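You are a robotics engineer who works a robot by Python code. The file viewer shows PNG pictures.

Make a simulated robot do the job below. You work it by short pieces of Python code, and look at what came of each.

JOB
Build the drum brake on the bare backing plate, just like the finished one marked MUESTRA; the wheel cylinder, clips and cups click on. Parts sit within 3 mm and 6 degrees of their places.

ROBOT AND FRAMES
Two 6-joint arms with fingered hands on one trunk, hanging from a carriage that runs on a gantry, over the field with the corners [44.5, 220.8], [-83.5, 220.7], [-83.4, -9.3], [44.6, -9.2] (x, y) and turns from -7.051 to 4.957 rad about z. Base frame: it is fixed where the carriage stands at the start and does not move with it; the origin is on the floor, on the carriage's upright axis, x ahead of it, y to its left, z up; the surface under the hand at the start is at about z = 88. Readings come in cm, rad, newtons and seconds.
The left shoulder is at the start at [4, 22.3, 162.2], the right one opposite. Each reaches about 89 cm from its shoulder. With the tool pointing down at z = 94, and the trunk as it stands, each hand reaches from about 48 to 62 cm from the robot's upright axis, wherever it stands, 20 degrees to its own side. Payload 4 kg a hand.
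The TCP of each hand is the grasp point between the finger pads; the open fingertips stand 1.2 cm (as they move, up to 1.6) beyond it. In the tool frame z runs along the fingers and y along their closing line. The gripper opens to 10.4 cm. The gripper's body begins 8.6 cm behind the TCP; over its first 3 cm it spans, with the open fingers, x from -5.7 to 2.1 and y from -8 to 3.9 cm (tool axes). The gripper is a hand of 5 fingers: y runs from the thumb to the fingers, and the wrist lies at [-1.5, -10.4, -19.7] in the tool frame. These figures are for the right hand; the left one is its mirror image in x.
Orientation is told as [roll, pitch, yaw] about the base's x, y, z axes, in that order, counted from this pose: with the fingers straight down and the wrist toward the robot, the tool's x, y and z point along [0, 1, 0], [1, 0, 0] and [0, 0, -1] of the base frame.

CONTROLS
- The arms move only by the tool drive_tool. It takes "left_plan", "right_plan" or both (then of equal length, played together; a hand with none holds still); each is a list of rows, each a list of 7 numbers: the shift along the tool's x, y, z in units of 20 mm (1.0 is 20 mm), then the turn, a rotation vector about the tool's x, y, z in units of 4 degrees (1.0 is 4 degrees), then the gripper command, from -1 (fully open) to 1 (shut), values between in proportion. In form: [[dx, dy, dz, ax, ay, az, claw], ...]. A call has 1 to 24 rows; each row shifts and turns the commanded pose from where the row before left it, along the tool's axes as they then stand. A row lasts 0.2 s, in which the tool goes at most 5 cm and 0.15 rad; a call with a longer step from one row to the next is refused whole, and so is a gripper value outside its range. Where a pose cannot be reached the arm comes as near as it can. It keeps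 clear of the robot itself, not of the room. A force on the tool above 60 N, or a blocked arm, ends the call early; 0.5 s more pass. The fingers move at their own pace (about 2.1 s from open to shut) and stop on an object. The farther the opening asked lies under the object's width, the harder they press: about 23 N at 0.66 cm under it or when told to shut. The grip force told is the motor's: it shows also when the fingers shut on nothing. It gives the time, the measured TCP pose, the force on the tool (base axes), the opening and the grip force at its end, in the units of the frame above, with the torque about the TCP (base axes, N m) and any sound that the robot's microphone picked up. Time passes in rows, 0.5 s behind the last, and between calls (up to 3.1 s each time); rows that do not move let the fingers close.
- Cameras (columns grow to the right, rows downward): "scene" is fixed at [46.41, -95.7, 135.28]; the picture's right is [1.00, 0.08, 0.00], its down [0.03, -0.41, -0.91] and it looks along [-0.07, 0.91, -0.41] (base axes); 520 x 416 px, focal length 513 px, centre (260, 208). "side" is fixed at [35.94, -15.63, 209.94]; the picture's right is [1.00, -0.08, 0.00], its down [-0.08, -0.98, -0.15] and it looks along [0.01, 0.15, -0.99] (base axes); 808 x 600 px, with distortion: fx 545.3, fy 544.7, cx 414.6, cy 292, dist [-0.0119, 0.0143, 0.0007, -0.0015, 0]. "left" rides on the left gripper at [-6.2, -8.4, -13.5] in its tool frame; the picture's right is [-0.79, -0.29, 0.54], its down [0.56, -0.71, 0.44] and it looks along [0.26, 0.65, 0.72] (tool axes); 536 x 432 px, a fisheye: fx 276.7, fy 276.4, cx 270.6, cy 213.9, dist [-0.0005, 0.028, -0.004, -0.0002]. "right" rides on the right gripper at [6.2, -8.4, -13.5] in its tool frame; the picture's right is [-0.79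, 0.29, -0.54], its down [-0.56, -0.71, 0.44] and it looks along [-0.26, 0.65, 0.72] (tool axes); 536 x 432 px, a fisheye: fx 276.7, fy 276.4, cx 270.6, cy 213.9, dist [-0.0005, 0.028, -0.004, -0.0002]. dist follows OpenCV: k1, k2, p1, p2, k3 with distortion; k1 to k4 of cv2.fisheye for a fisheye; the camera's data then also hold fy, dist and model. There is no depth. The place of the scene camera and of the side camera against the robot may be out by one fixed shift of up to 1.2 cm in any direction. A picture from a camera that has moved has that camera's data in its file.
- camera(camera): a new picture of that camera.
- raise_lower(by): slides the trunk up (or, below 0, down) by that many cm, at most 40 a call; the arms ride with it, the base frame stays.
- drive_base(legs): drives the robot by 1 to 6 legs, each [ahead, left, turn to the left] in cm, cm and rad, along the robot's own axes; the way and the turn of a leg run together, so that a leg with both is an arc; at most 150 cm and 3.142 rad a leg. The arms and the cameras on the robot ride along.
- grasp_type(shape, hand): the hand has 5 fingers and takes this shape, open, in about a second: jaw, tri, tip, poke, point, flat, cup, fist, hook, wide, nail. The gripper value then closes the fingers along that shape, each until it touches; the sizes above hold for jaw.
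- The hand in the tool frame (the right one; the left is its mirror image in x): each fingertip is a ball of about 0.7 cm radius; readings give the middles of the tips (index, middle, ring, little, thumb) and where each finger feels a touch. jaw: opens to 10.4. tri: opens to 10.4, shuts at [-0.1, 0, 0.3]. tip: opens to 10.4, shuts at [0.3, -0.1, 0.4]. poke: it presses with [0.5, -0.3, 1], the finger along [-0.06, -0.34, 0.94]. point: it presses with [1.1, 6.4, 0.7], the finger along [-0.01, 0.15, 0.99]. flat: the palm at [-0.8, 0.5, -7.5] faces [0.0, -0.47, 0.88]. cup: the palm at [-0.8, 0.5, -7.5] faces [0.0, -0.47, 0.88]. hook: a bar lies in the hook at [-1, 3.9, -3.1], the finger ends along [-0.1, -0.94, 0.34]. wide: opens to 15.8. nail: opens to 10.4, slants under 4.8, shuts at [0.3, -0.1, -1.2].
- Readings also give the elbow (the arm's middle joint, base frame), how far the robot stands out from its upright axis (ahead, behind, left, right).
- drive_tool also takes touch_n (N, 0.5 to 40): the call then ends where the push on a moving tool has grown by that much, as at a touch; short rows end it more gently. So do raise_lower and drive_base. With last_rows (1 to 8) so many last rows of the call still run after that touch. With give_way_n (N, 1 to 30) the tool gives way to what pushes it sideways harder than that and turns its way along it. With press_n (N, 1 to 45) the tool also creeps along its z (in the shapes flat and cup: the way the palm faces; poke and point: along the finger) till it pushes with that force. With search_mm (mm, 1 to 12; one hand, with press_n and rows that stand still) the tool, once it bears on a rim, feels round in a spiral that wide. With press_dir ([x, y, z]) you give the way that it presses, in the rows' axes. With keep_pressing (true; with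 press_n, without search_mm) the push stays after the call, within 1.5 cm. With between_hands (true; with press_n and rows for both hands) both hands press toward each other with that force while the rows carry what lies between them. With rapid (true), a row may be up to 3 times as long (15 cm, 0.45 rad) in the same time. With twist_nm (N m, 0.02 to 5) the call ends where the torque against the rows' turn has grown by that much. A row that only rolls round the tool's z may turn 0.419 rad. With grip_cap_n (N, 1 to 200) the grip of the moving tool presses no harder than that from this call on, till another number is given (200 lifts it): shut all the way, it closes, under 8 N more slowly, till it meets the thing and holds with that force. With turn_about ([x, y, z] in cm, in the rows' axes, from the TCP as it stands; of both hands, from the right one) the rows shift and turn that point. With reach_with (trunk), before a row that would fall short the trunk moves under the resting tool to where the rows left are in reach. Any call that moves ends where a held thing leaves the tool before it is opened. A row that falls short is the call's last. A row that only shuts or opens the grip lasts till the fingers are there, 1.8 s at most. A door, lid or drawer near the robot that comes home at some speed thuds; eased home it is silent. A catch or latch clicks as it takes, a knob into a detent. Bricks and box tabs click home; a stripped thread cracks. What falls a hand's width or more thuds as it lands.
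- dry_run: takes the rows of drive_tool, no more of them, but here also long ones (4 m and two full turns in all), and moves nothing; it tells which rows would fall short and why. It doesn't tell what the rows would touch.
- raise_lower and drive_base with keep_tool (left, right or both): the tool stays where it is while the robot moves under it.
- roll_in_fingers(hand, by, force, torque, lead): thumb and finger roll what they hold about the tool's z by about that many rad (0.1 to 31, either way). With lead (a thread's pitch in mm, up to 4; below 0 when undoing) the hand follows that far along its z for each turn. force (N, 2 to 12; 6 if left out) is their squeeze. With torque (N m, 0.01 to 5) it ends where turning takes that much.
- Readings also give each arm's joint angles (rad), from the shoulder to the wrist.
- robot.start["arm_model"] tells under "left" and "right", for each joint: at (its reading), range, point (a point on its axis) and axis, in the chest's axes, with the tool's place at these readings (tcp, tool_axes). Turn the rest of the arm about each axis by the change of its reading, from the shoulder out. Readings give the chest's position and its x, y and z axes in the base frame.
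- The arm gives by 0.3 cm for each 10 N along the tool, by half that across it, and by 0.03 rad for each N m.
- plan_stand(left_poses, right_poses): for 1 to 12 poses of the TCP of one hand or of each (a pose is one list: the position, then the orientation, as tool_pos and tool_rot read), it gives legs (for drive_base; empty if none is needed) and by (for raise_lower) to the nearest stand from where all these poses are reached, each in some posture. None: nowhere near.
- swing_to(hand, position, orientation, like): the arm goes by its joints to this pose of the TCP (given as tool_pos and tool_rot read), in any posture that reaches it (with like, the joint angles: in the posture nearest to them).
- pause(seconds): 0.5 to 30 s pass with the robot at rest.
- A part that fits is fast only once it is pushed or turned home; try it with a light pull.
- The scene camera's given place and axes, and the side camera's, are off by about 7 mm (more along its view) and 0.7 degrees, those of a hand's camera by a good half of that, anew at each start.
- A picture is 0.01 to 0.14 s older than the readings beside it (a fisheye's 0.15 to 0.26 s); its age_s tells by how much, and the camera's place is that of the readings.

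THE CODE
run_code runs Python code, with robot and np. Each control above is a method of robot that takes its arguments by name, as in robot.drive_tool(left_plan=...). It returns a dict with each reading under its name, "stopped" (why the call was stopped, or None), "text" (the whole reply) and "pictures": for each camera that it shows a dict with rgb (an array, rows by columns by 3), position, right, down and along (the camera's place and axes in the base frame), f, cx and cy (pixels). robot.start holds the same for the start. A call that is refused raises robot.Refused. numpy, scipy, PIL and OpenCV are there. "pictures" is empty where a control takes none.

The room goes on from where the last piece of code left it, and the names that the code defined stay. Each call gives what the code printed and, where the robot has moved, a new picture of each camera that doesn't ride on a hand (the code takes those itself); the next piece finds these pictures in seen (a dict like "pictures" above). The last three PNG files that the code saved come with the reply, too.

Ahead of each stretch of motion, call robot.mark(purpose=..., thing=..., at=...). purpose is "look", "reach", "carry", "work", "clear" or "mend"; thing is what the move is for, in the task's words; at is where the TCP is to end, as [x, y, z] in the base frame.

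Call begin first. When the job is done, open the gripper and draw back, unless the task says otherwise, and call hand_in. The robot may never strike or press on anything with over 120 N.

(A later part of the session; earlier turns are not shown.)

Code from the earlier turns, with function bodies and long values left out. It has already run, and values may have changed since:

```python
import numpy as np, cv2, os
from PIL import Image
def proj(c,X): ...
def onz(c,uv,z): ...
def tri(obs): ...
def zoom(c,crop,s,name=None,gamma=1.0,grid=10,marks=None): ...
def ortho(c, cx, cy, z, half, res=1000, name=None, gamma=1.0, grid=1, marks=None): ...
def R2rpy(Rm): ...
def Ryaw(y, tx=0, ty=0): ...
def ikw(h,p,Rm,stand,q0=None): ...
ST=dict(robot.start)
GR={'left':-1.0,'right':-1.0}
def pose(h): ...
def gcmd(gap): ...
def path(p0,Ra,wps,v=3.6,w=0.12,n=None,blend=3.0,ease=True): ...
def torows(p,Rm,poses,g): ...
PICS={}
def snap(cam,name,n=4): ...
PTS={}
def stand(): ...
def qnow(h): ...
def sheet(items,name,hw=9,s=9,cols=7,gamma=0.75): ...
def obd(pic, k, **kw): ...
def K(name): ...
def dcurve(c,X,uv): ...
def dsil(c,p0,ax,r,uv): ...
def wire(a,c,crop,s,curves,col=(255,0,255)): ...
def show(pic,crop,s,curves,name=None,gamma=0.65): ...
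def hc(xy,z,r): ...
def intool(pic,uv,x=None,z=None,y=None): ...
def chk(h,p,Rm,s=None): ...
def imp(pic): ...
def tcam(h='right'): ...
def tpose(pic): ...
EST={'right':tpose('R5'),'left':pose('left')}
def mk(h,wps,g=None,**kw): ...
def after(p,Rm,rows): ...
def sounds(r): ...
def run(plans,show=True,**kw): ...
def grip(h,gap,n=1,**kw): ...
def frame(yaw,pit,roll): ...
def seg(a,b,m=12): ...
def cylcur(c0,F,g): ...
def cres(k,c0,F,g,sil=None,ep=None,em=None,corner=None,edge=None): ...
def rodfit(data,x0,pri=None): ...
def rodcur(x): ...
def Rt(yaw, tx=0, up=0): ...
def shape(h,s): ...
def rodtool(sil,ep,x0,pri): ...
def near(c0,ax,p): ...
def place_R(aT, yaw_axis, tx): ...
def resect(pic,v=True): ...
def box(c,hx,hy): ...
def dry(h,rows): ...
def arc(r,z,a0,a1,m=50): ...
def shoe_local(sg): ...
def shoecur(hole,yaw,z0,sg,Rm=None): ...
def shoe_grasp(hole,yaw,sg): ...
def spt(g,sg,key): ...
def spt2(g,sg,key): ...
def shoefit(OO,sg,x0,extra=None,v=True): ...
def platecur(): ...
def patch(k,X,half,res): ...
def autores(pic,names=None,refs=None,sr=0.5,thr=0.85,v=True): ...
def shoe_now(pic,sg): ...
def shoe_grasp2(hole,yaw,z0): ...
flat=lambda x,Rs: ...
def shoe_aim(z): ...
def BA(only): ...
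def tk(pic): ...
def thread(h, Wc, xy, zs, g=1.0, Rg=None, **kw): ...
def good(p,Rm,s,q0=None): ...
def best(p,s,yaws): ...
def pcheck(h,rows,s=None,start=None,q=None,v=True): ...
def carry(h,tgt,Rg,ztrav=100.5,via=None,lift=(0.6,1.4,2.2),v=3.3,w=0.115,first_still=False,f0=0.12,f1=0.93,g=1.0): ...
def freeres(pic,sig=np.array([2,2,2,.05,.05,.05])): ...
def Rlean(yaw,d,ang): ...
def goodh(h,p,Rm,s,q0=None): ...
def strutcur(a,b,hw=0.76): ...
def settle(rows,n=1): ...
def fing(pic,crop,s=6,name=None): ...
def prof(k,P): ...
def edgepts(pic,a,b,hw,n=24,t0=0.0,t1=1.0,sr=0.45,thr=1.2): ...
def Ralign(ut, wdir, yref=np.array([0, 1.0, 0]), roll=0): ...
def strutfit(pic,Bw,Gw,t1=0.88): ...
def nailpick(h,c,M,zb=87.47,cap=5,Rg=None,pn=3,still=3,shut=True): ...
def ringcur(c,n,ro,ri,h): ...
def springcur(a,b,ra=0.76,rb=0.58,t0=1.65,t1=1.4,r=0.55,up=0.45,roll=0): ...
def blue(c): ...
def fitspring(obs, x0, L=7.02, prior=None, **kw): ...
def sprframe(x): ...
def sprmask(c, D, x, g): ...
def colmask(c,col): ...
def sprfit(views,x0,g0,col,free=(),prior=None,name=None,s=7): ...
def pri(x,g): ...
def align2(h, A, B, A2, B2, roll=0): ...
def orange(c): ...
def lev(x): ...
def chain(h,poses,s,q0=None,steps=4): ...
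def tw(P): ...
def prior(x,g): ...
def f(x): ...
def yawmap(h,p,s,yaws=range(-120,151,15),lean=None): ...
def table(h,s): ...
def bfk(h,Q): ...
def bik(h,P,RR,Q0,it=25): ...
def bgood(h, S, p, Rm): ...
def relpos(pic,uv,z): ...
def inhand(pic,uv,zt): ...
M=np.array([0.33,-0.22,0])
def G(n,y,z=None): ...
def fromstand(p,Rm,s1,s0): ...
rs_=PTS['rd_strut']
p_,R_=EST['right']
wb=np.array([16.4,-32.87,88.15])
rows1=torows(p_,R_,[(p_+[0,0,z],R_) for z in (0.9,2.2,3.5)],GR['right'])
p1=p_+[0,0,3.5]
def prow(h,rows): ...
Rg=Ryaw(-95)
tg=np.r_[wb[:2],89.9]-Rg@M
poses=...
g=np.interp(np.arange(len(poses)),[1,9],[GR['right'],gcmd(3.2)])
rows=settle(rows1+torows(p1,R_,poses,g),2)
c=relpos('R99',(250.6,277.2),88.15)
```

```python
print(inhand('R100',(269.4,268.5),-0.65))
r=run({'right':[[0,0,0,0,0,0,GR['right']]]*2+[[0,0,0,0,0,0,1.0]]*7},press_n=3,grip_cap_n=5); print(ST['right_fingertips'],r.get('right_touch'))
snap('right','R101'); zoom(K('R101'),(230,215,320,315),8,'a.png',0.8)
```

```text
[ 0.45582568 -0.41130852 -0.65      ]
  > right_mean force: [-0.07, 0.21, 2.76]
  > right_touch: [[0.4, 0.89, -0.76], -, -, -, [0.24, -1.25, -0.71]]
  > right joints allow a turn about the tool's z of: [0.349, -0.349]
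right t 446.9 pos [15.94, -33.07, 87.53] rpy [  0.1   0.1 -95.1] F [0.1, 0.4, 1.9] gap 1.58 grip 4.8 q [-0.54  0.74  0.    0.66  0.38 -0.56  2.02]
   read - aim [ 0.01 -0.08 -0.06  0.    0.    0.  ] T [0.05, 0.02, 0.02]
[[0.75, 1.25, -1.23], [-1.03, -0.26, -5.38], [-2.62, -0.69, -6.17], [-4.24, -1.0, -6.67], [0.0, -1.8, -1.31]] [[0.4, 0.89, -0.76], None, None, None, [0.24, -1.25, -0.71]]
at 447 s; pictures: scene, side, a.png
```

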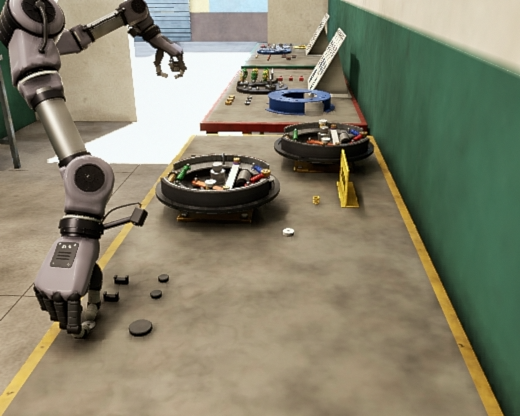

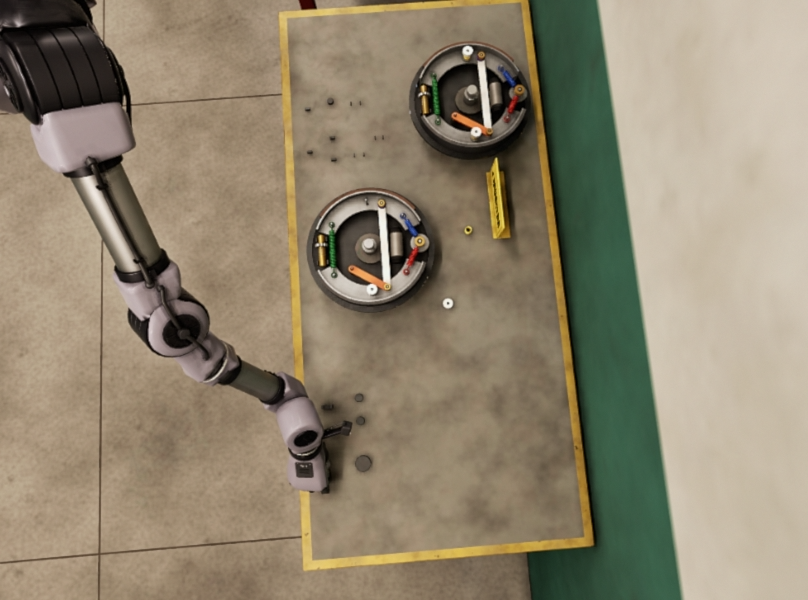

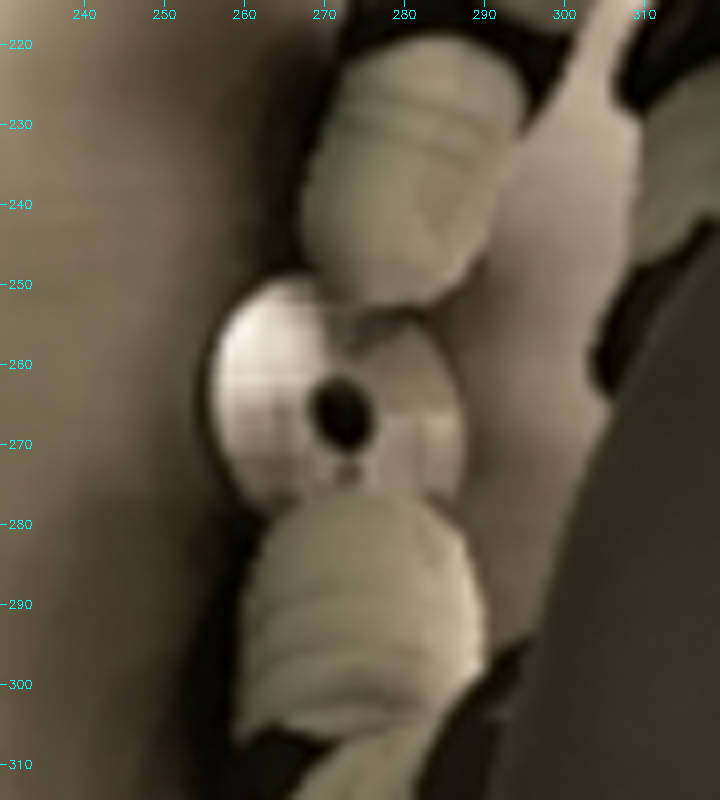

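```python
pl=PTS['pinL']; Rg=Ryaw(-13); Wb=np.array([0.35,-0.2,-0.58]); tg=np.r_[pl[:2],98.8]-Rg@Wb
robot.mark(purpose='carry',thing='second washer',at=[float(tg[0]),float(tg[1]),96.1])
EST['right']=pose('right'); p_,R_=EST['right']
poses=[(p_+[0,0,z],R_) for z in (0.6,1.4,2.3)]
poses+=path(poses[-1][0],R_,[(p_+[1.5,2,4.5],Ryaw(-95)),(np.array([25.5,-18,94.3]),Ryaw(-88)),(np.array([31,-5.5,100.5]),Ryaw(-68)),(np.r_[tg[:2],100.8],Ryaw(-15)),(tg,Rg)],v=3.7,w=0.125,blend=3)
rows=settle(torows(p_,R_,poses,1.0),2); print(len(rows))
if pcheck('right',rows) and dry('right',rows):
    r=run({'right':rows}); print(r.get('right_touch'))
    snap('right','R102'); snap('scene','C80'); k=K('R102')
    zoom(k,(0,0,536,432),2,'a.png',0.7,grid=20)
    nm=['pinL','rd_top','rd_low','dk_low','post','rd_strut','spindle','anchor','s_cupR','s_post','s_grR']
    sheet([('R102',n,proj(k,PTS[n])[0]) for n in nm],'sh.png',cols=6)
    zoom(k,(215,215,320,315),9,'b.png',0.8)
else: prow('right',rows)
```

```text
24
ik ok True n 24 min margin 0.28  min q2 0.07  min|q5| 0.58  min elbow 0.72  max step 0.19
  > right_mean force: [0.26, 0.1, -0.4]
  > right_touch: [[0.4, 0.8, -0.61], -, -, -, [0.52, -1.4, -0.49]]
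  > right joints allow a turn about the tool's z of: [1.571, -2.967]
right t 452.0 pos [29.54, 22.1, 97.99] rpy [ -0.3  -0.2 -13.3] F [0.0, -0.1, 0.5] gap 1.49 grip 4.9 q [-0.47  0.06  0.    1.95 -0.44 -1.02  0.89]
   read - aim [-0.11  0.08 -0.23 -0.33 -0.16 -0.29] T [0.0, 0.05, 0.0]
[[0.4, 0.8, -0.61], None, None, None, [0.52, -1.4, -0.49]]
at 452 s; pictures: scene, side, a.png, sh.png, b.png
```

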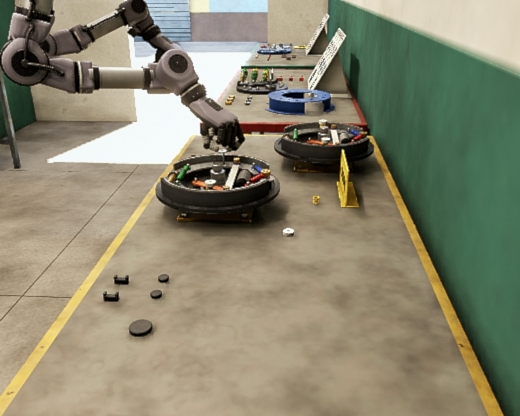

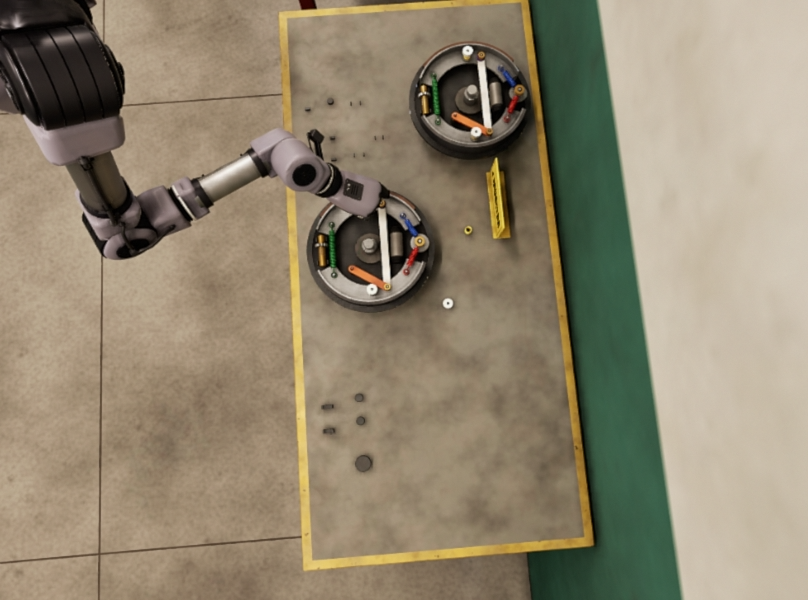

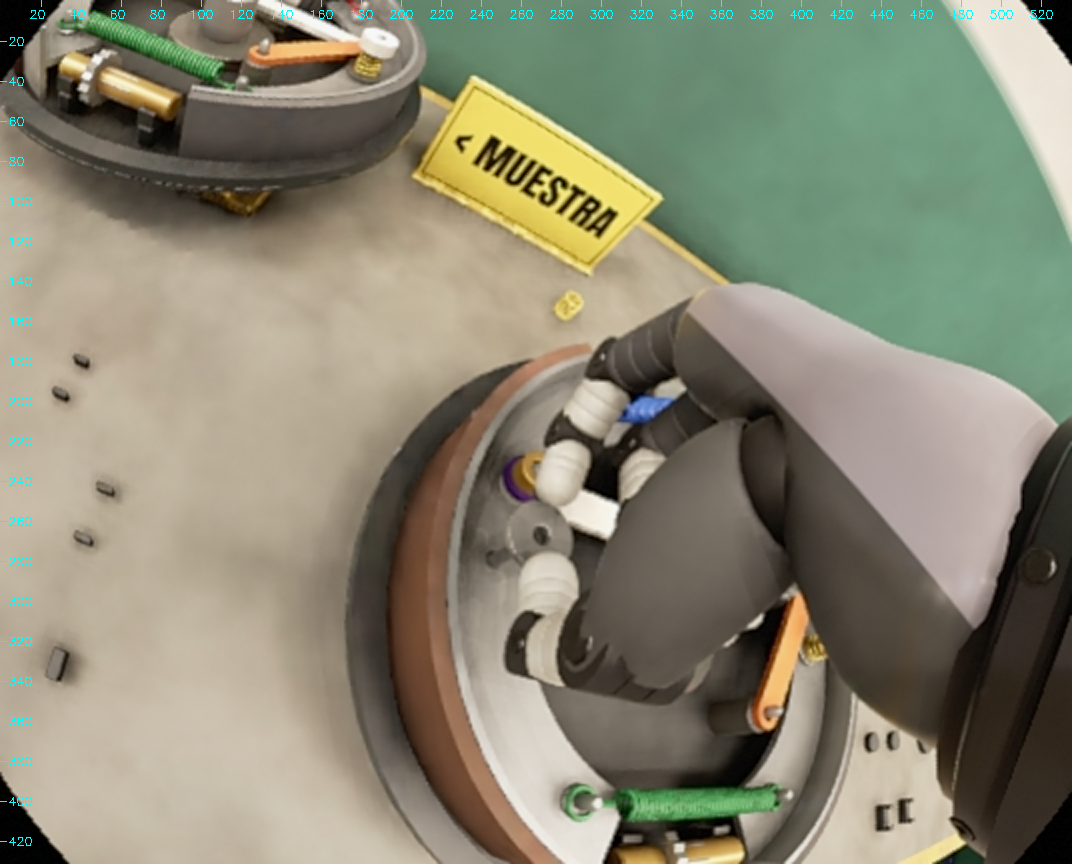

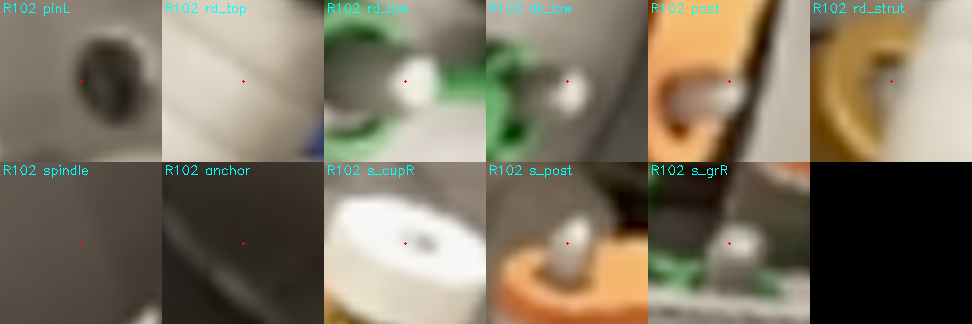

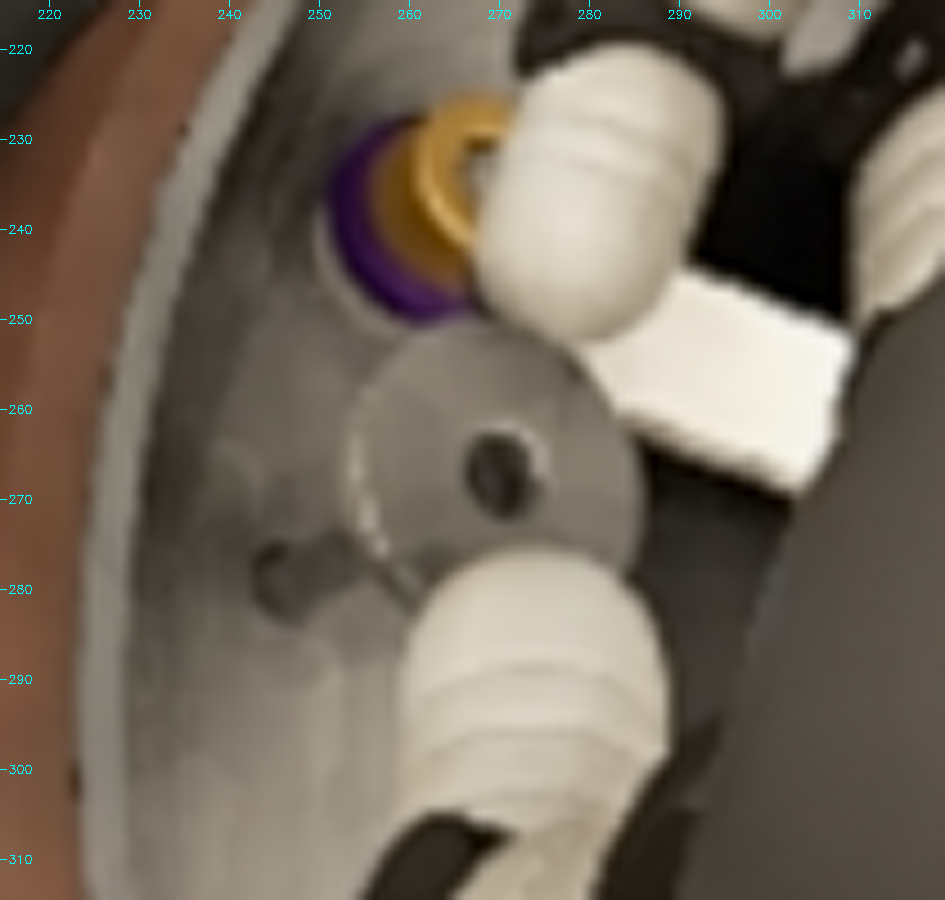

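```python
obd('R102',k,rd_low=(12,1),dk_low=(4,9),post=(6,13),s_cupR=(15,0),s_post=(11,-12),s_grR=(13,-7)); resect('R102'); k=K('R102')
EST['right']=tpose('R102'); p_,R_=EST['right']
Wt=inhand('R102',(270.0,267.4),-0.64); Wb=Wt+[0,0,0.18]; print(Wt,p_,pose('right')[0],p_+R_@Wb,'pin base',onz(k,np.array([246.6,279.0]),95.2),pl)
cur=ringcur(p_+R_@Wb,-R_[:,2],1.1,0.28,0.18)+[hc(pl,95.2,0.3),hc(pl,97.97,0.12),hc(pl,96.2,0.22),hc(rs_,96.72,0.71),hc(rs_,96.72,0.3)]
show('R102',(230,220,300,295),12,cur,'a.png',gamma=0.8)
show('C80',(205,140,245,170),22,[cur[0],cur[2],cur[5],cur[6]],'b.png',gamma=0.7)
```

```text
R102 [-0.09 -0.01  0.04] [ 0.02 -0.03 -0.2 ] {'post': 0.7, 's_cupR': 0.4, 's_post': 0.7, 's_grR': 0.1, 'dk_low': 0.3, 'rd_low': 0.7}
[ 0.43831212 -0.31816756 -0.64      ] [29.53625692 22.10388519 97.8707977 ] [29.54 22.1  97.99] [29.32494735 22.60707452 98.32587667] pin base [29.55014799 22.39779468 95.2       ] [29.53121365 22.41067925 97.96843548]
at 452 s; pictures: a.png, b.png
```

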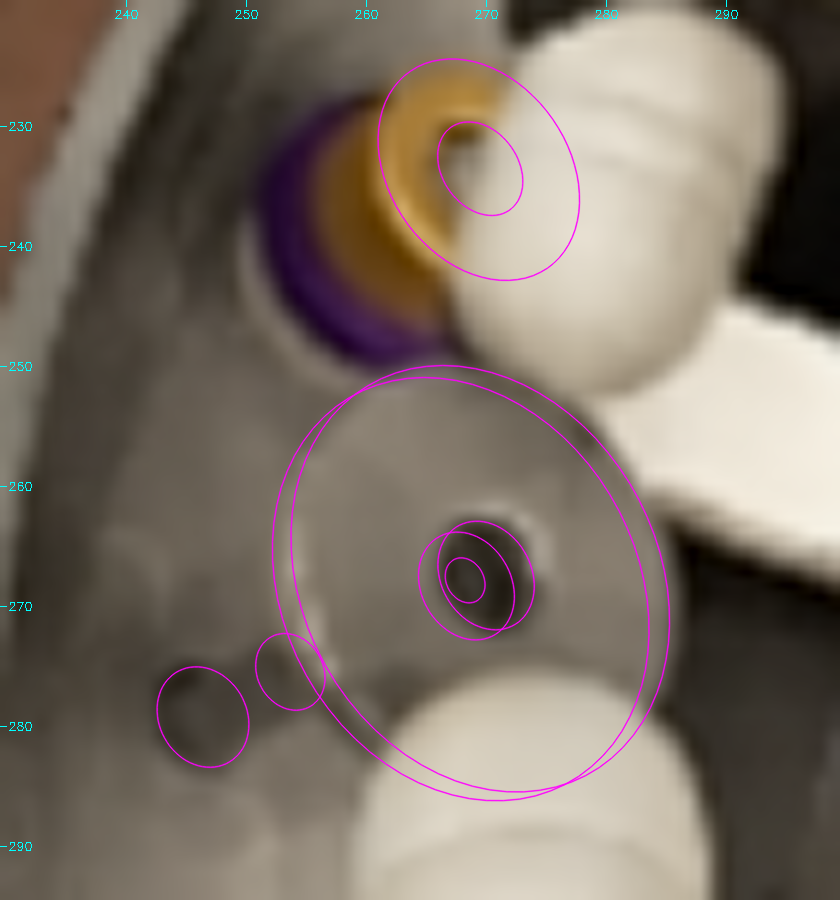

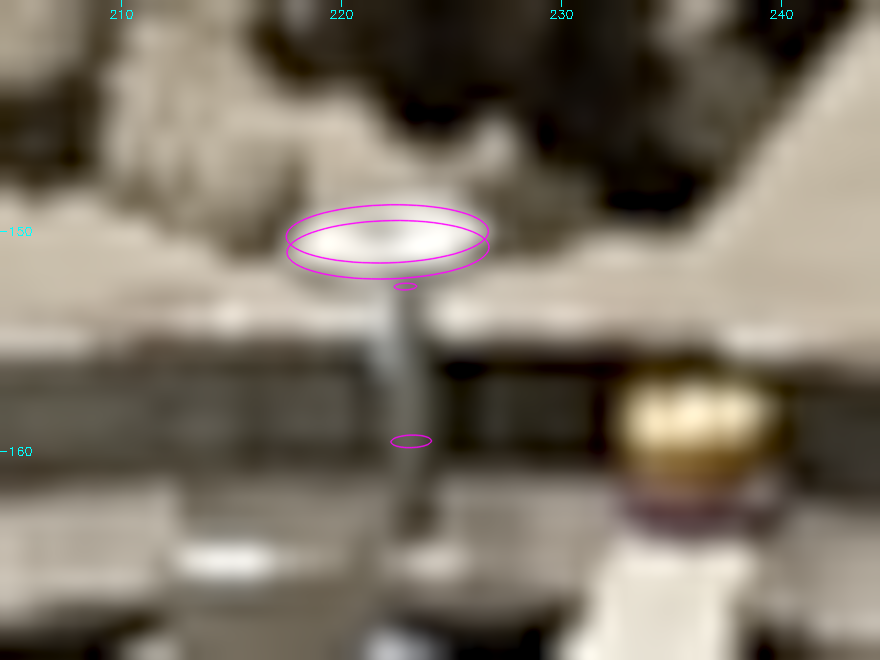

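```python
lxy=[29.56,22.41]
r=thread('right',Wb,lxy,[98.3,98.25,98.1,97.95,97.8,97.65,97.5,97.5],touch_n=2); print(r.get('right_touch'))
snap('right','R103'); zoom(K('R103'),(230,220,310,300),11,'a.png',0.8)
```

```text
STOPPED: stopped in row 5 (right hand): the force on the tool changed by as much as was asked; the commanded pose now lies on the row's line, as far along as the tool got
  > right_touch: [[0.38, 0.75, -0.53], -, -, -, [0.29, -1.3, -0.66]]
  > right joints allow a turn about the tool's z of: [1.571, -2.967]
  > stopped in row 5 (right hand): the force on the tool changed by as much as was asked; the commanded pose now lies on the row's line, as far along as the tool got
right t 453.6 pos [29.85, 21.82, 97.71] rpy [ -0.2  -0.2 -13.3] F [-0.3, 0.7, 0.3] gap 1.44 grip 4.8 q [-0.46  0.08  0.    1.94 -0.43 -1.02  0.9 ]
   read - aim [ 0.08 -0.09  0.67  0.23 -0.04 -0.16] T [-0.01, -0.02, -0.03]
[[0.38, 0.75, -0.53], None, None, None, [0.29, -1.3, -0.66]]
at 454 s; pictures: scene, side, a.png
```

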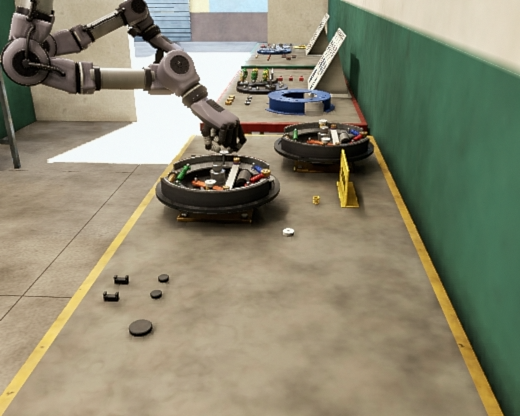

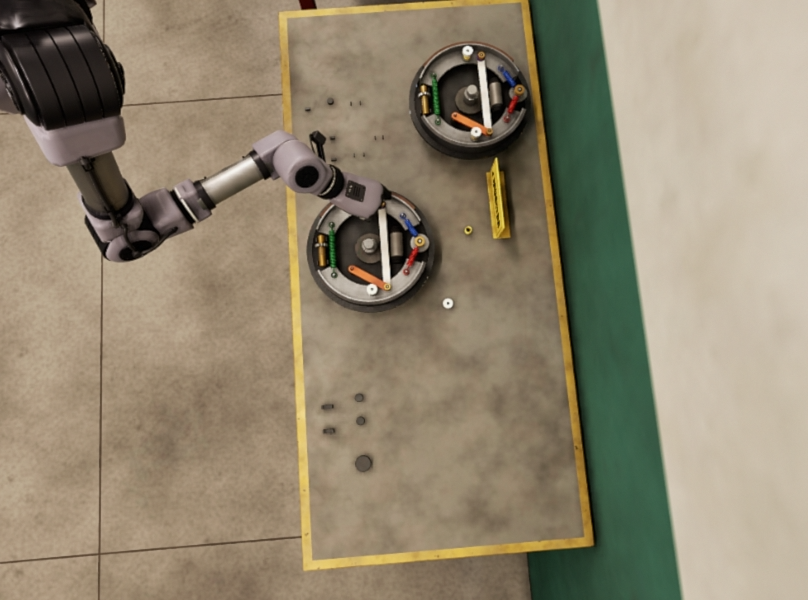

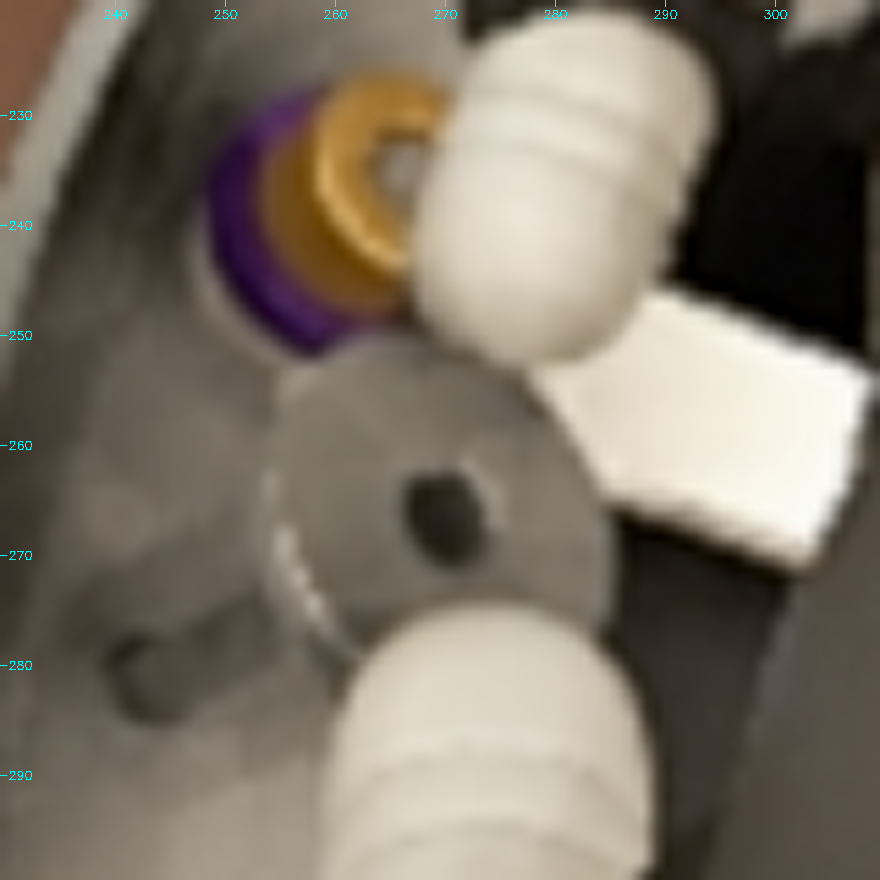

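```python
snap('right','R104',8); snap('scene','C81',8); snap('side','S76',8)
print(autores('R104',refs=['R102'])[0]); k=K('R104')
EST['right']=tpose('R104'); p_,R_=EST['right']
Wt=inhand('R104',(270.0,266.8),-0.66); Wb=Wt+[0,0,0.18]; print(Wt,p_,pose('right')[0],p_+R_@Wb,'pin base',onz(k,np.array([243.0,281.2]),95.2),pl)
cur=ringcur(p_+R_@Wb,-R_[:,2],1.1,0.28,0.18)+[hc(pl,95.2,0.3),hc(pl,97.97,0.12),hc(pl,96.2,0.22),hc(rs_,96.72,0.71),hc(rs_,96.72,0.3)]
a=show('R104',(230,225,295,295),11,cur,None,gamma=0.8); b=zoom(k,(230,225,295,295),11,None,0.8); Image.fromarray(np.hstack([a,b])).save('a.png')
a=show('C81',(210,142,240,168),22,[cur[0],cur[2],cur[5],cur[6]],None,gamma=0.7); b=zoom(K('C81'),(210,142,240,168),22,None,0.9); Image.fromarray(np.hstack([a,b])).save('b.png')
```

```text
R104 [-0.1   0.    0.02] [-0.02  0.   -0.17] {'post': 0.8, 's_cupR': 0.2, 's_post': 0.7, 's_grR': 0.1, 'dk_low': 0.3, 'rd_low': 0.8}
[29.81433755 21.81243103 97.688845  ]
[ 0.46020932 -0.29515405 -0.66      ] [29.81433755 21.81243103 97.688845  ] [29.85 21.82 97.71] [29.63024647 22.33112522 98.16463417] pin base [29.51485466 22.44184365 95.2       ] [29.53121365 22.41067925 97.96843548]
at 454 s; pictures: a.png, b.png
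```

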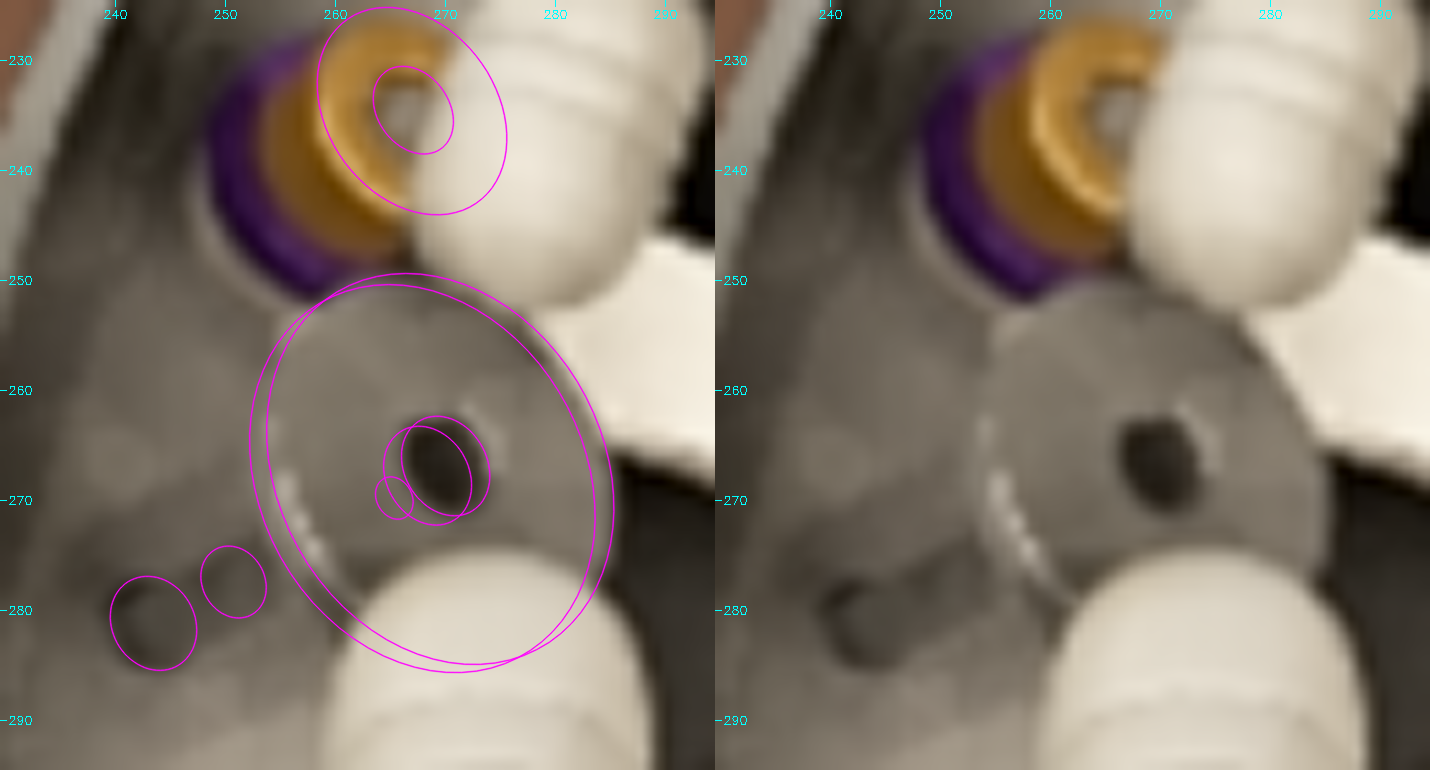

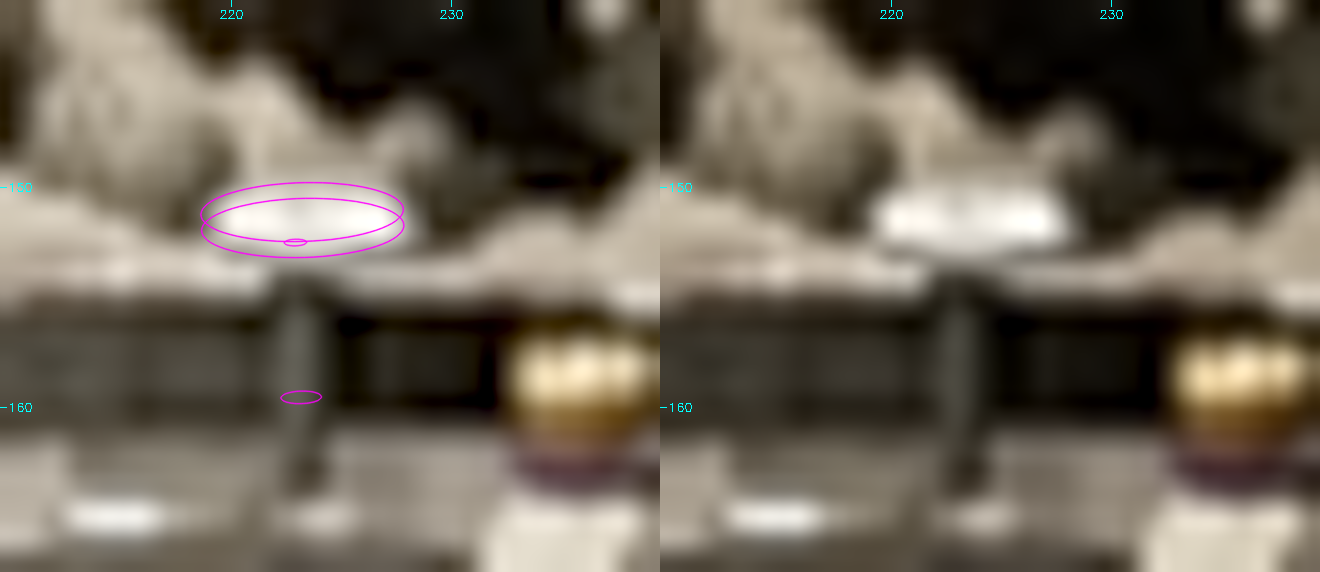

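```python
lxy=[29.53,22.43]
r=thread('right',Wb,lxy,[98.17,98.15,98.05,97.93,97.8,97.65,97.5,97.5],touch_n=3); print(r.get('right_touch'))
snap('right','R105'); zoom(K('R105'),(230,220,310,300),11,'a.png',0.8)
```

```text
> right_touch: [[0.46, 0.84, -0.59], -, -, -, [0.25, -1.28, -0.62]]
  > right joints allow a turn about the tool's z of: [1.571, -2.967]
right t 455.4 pos [29.8, 21.9, 97.01] rpy [ -0.2  -0.2 -13.3] F [0.4, -0.4, -0.2] gap 1.44 grip 4.6 q [-0.46  0.07  0.    1.92 -0.44 -1.    0.91]
   read - aim [ 0.09 -0.01 -0.01  0.14 -0.03 -0.16] T [-0.03, 0.03, 0.0]
[[0.46, 0.84, -0.59], None, None, None, [0.25, -1.28, -0.62]]
at 455 s; pictures: scene, side, a.png
```

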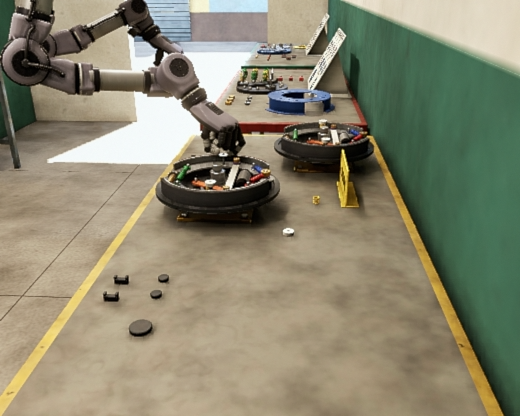

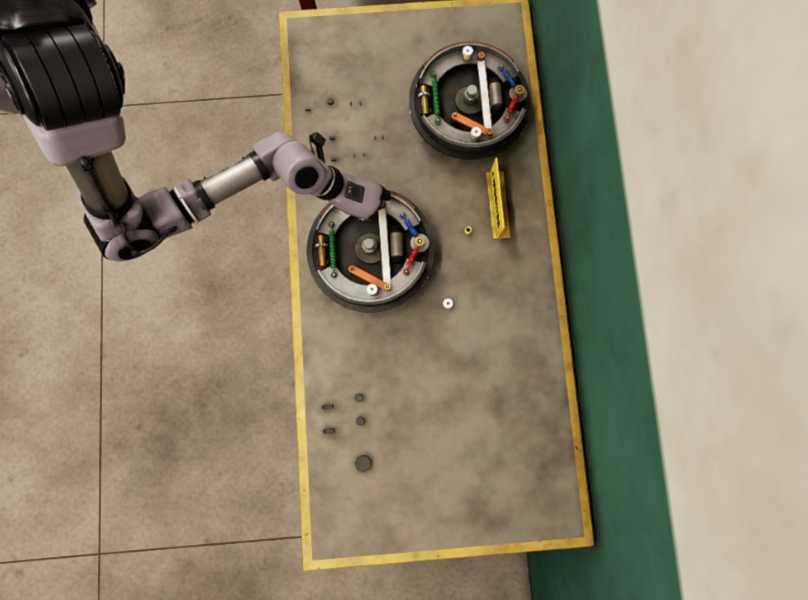

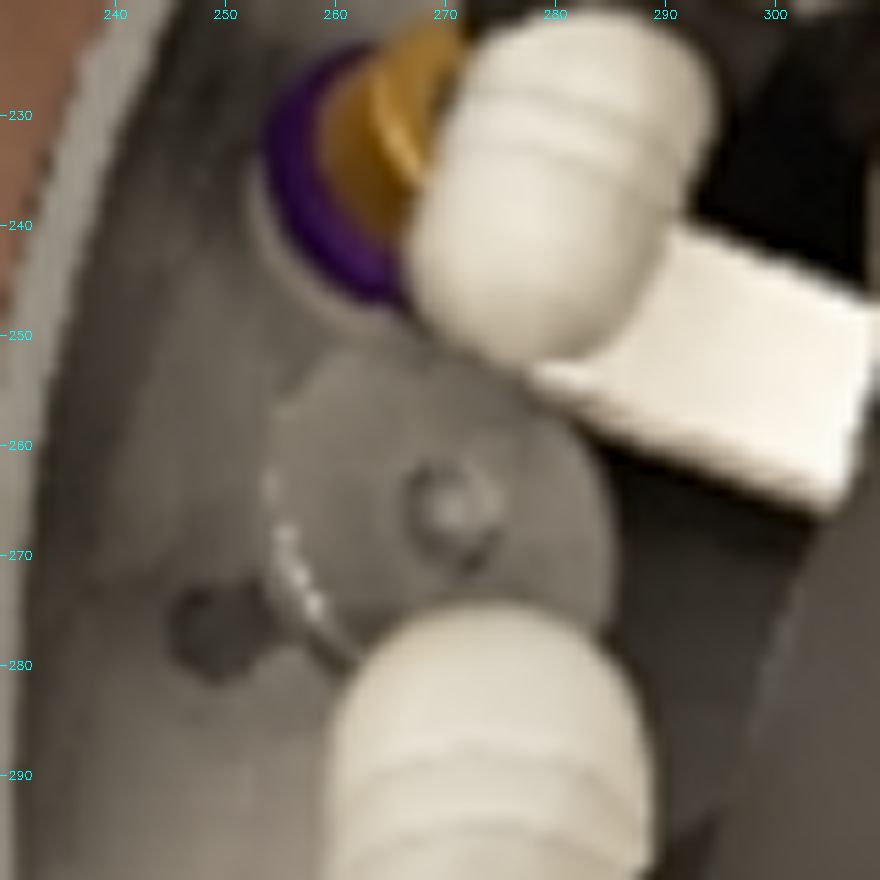

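```python
r=thread('right',Wb,lxy,[97.25,96.95,96.7,96.65],touch_n=3); print(r.get('right_touch'))
robot.mark(purpose='clear',thing='second washer',at=[29.8,21.9,100.5])
r=grip('right',2.7,n=2); print(r.get('right_touch'))
snap('right','R106'); zoom(K('R106'),(230,220,310,300),11,'a.png',0.8)
cY=onz(K('R85'),np.array([205.3,174.5]),89.42); print(cY, onz(K('R91'),np.array([213.3,107.3]),89.42))
kS=K('S76'); ortho(kS,54,18,89.0,10,700,'b.png',0.8,grid=2)
print(tri([(K('R85'),np.array([268.5,99.5])),(K('R102'),np.array([330.5,98.5]))]))
```

```text
> right_touch: [[0.42, 0.84, -0.58], -, -, -, [0.33, -1.24, -0.62]]
  > right joints allow a turn about the tool's z of: [1.745, -2.967]
right t 456.5 pos [29.69, 21.88, 96.17] rpy [ -0.2  -0.2 -13.3] F [-0.9, 0.6, -1.0] gap 1.44 grip 5.4 q [-0.46  0.07  0.    1.89 -0.45 -0.97  0.92]
   read - aim [-0.02 -0.03 -0.    0.14 -0.03 -0.16] T [0.01, 0.02, -0.01]
[[0.42, 0.84, -0.58], None, None, None, [0.33, -1.24, -0.62]]
  > right_mean force: [-0.33, -0.05, 0.25]
  > right_touch: [[0.72, 2.28, -0.61], -, -, -, -]
  > right joints allow a turn about the tool's z of: [1.745, -2.967]
right t 458.1 pos [29.64, 21.88, 96.18] rpy [ -0.2  -0.2 -13.3] F [-2.0, -0.8, 0.7] gap 2.75 grip 0.0 q [-0.46  0.07  0.    1.89 -0.45 -0.97  0.92]
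   read - aim [-0.07 -0.03  0.01  0.14 -0.03 -0.16] T [0.03, 0.0, -0.01]
[[0.72, 2.28, -0.61], None, None, None, None]
[51.89437823 16.52876122 89.42      ] [51.91824804 16.53256689 89.42      ]
(array([58.31472836, 14.43674636, 96.8951081 ]), [array([-0. , -0.2]), array([0. , 0.1])])
at 458 s; pictures: scene, side, a.png, b.png
```

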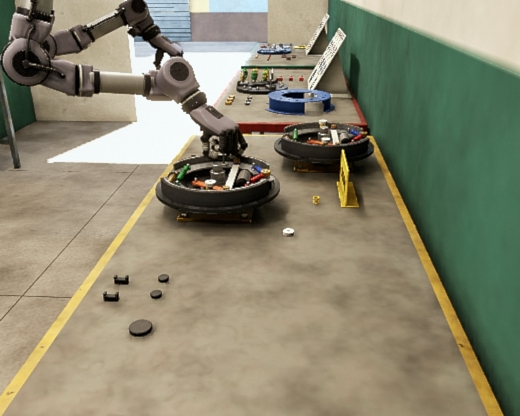

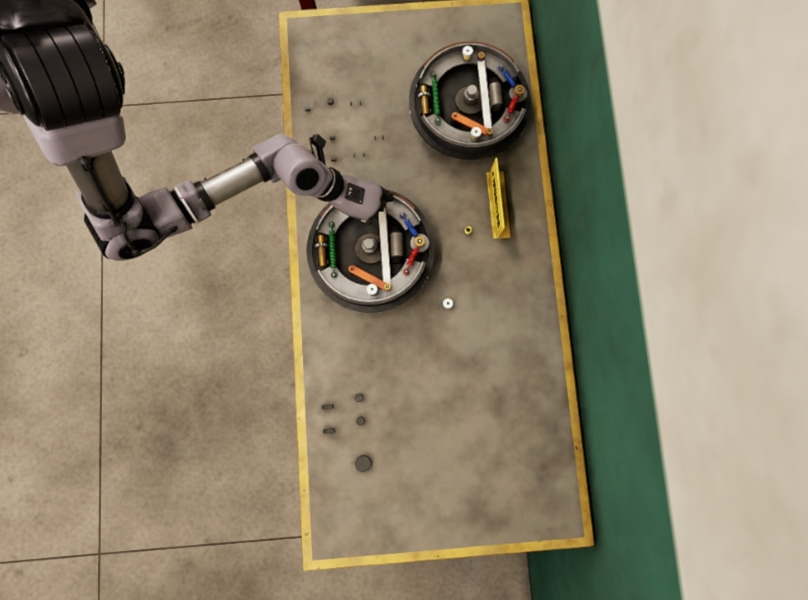

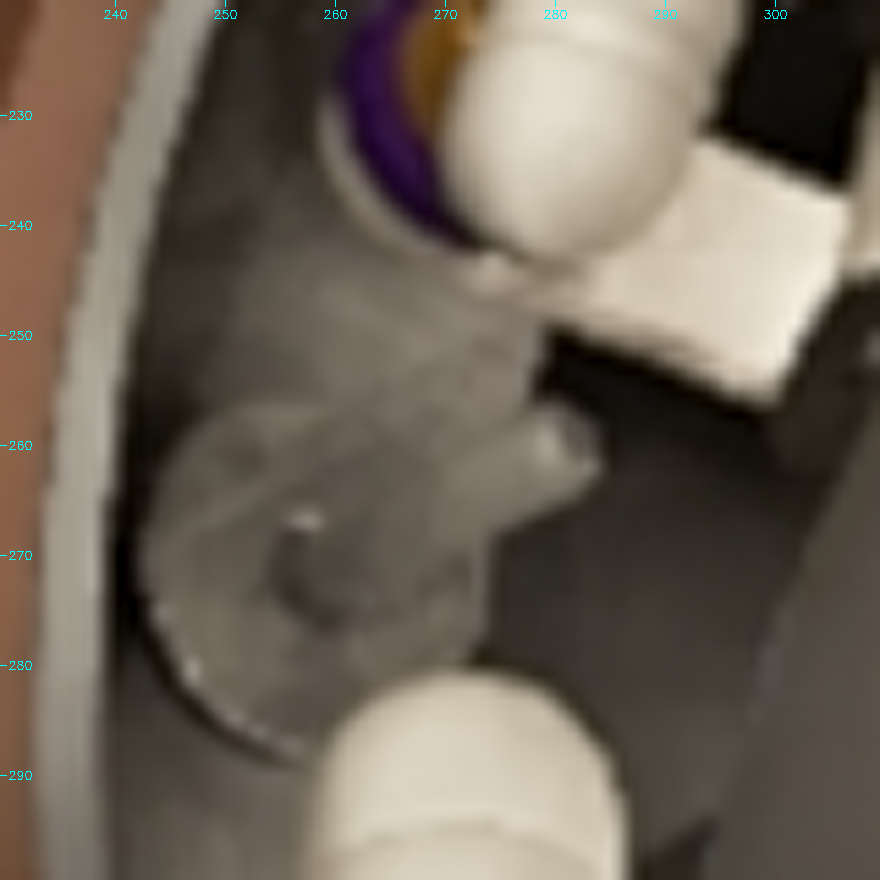

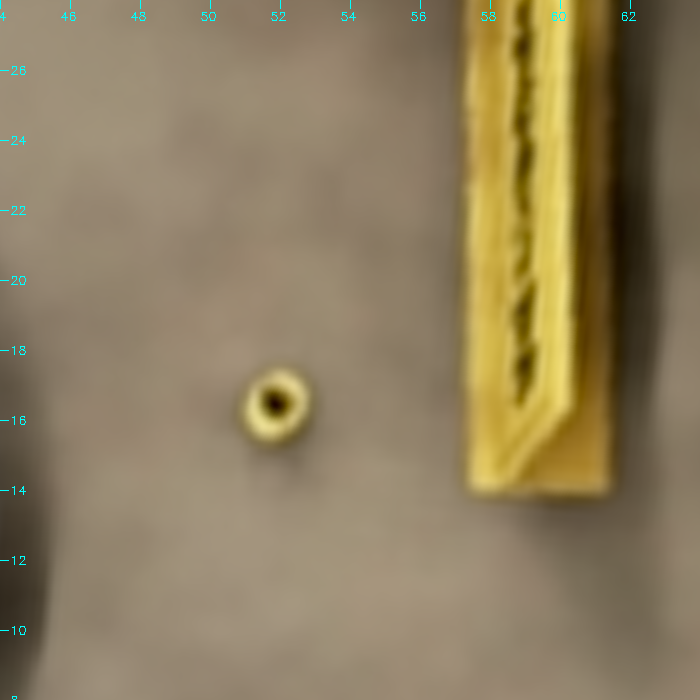

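```python
print(autores('R106',refs=['R102','R104'])[0]); k=K('R106')
print([(z,proj(k,np.r_[pl[:2],z])[0].round(1)) for z in (95.2,95.4,95.6,95.8,97.97)])
EST['right']=(pose('right')[0],EST['right'][1]); p_,R_=EST['right']
cY=np.array([51.92,16.52,89.42]); Rg=Ryaw(-52); tg=np.r_[cY[:2],90.6]-Rg@M
rows1=torows(p_,R_,[(p_+[-0.05,0,z],R_) for z in (0.8,2.1)],GR['right']); p1=p_+[-0.05,0,2.1]
poses=path(p1,R_,[(np.array([30.3,21.8,101.0]),Ryaw(-14)),(np.array([49.5,17,100.5]),Ryaw(-47)),(np.r_[tg[:2]+[-0.2,0],95],Ryaw(-52)),(tg,Rg)],v=3.5,w=0.12,blend=3)
g=np.interp(np.arange(len(poses)),[1,7],[GR['right'],gcmd(3.1)])
rows=settle(rows1+torows(p1,R_,poses,g),2); print(len(rows))
if pcheck('right',rows) and dry('right',rows):
    robot.mark(purpose='reach',thing='second yellow hold-down spring',at=[float(tg[0]),float(tg[1]),87.7])
    r=run({'right':rows}); snap('right','R107'); print(ST['right_fingertips'])
    show('R107',(200,210,330,330),8,ringcur(np.r_[cY[:2],87.95],[0,0,1],0.76,0.5,1.47),'a.png',gamma=0.8)
else: prow('right',rows)
```

```text
R106 [-0.08  0.06 -0.12] [-0.04 -0.03 -0.02] {'post': 0.5, 'dk_low': 0.2, 'rd_low': 0.7}
[29.59438733 21.97252677 96.33082718]
[(95.2, array([256.1, 273.6])), (95.4, array([257.6, 272.7])), (95.6, array([259.3, 271.9])), (95.8, array([260.9, 271. ])), (97.97, array([280.9, 260.1]))]
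15
ik ok True n 15 min margin 0.48  min q2 0.07  min|q5| 1.00  min elbow 0.82  max step 0.20
  > right_mean force: [-0.2, -0.22, -0.24]
  > right joints allow a turn about the tool's z of: [0.524, -1.92]
right t 461.2 pos [51.81, 16.25, 90.52] rpy [  0.2   0.  -52. ] F [-0.3, -0.3, -0.4] gap 3.07 grip 0.1 q [ 0.32  0.24  0.    0.83 -0.47 -1.03  1.55]
   read - aim [ 0.01  0.11 -0.08  0.11 -0.14 -0.02] T [-0.02, 0.01, 0.0]
[[0.83, 2.18, -1.04], [-0.99, -0.39, -4.71], [-2.57, -0.72, -5.51], [-4.19, -0.97, -6.15], [-0.1, -2.41, -1.27]]
at 461 s; pictures: scene, side, a.png
```

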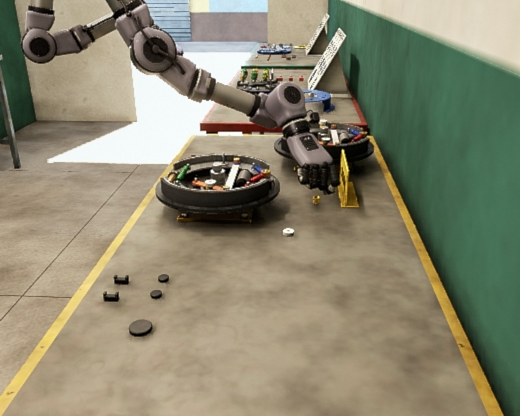

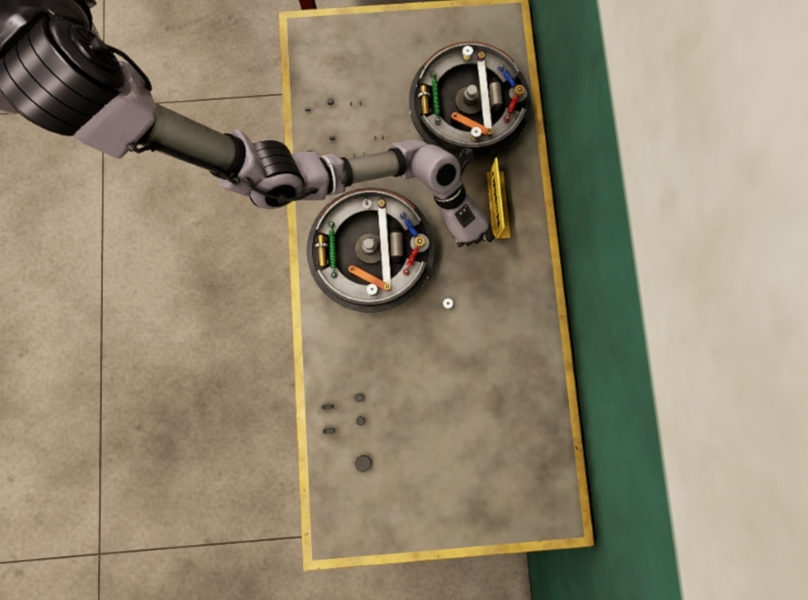

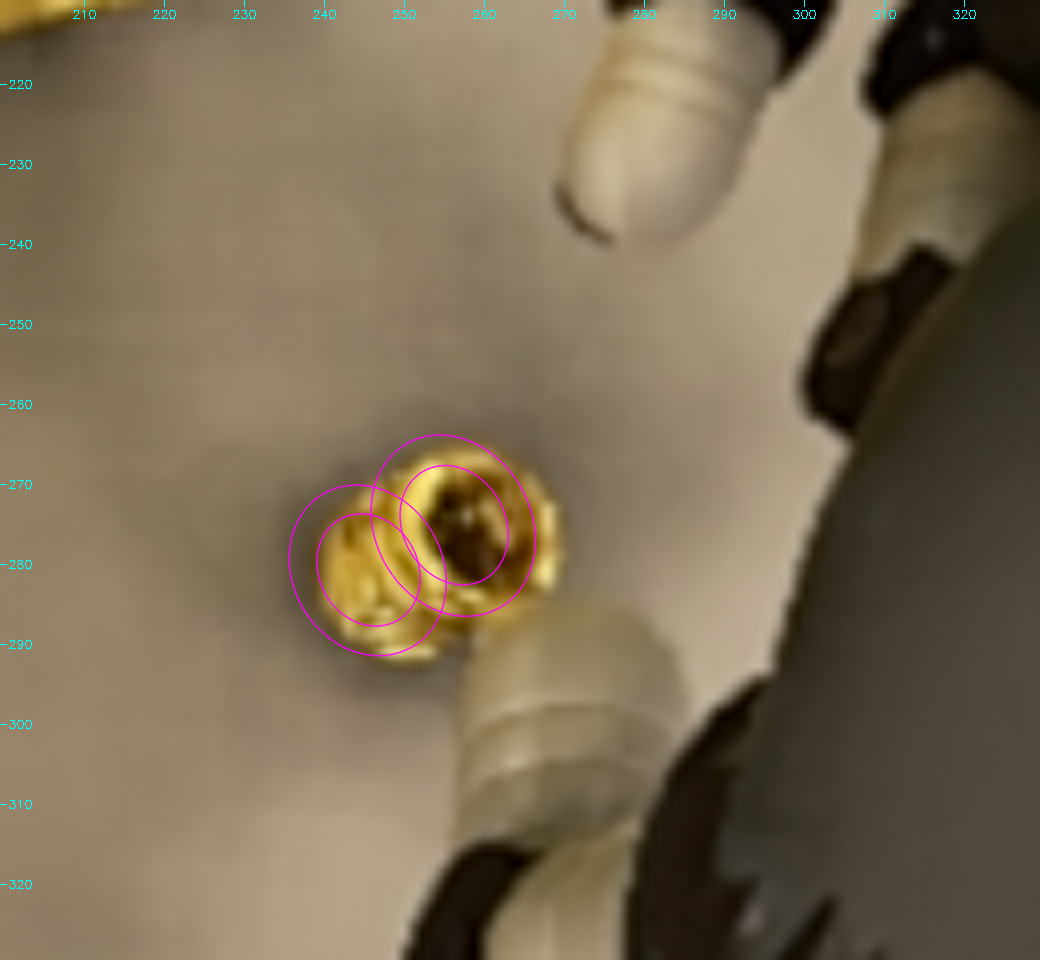

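```python
zoom(PICS['R107'],(220,235,320,315),9,'z.png',marks=[(259,276.5)])
Image.fromarray(PICS['R107']['rgb']).save('full.png')
c=relpos('R107',(259.0,276.5),89.42); print(c)
p,R_=EST['right']; tg=np.r_[c[:2],0]-R_@M; print(tg,p,pose('right')[0], ST['right_fingertips'])
```

```text
[51.76908301 16.40339205 89.43217329]
[ 5.16444850e+01  1.60268614e+01 -1.06665437e-17] [51.79540198 16.14346935 90.6       ] [51.81 16.25 90.52] [[0.83, 2.18, -1.04], [-0.99, -0.39, -4.71], [-2.57, -0.72, -5.51], [-4.19, -0.97, -6.15], [-0.1, -2.41, -1.27]]
at 461 s; pictures: z.png, full.png
```

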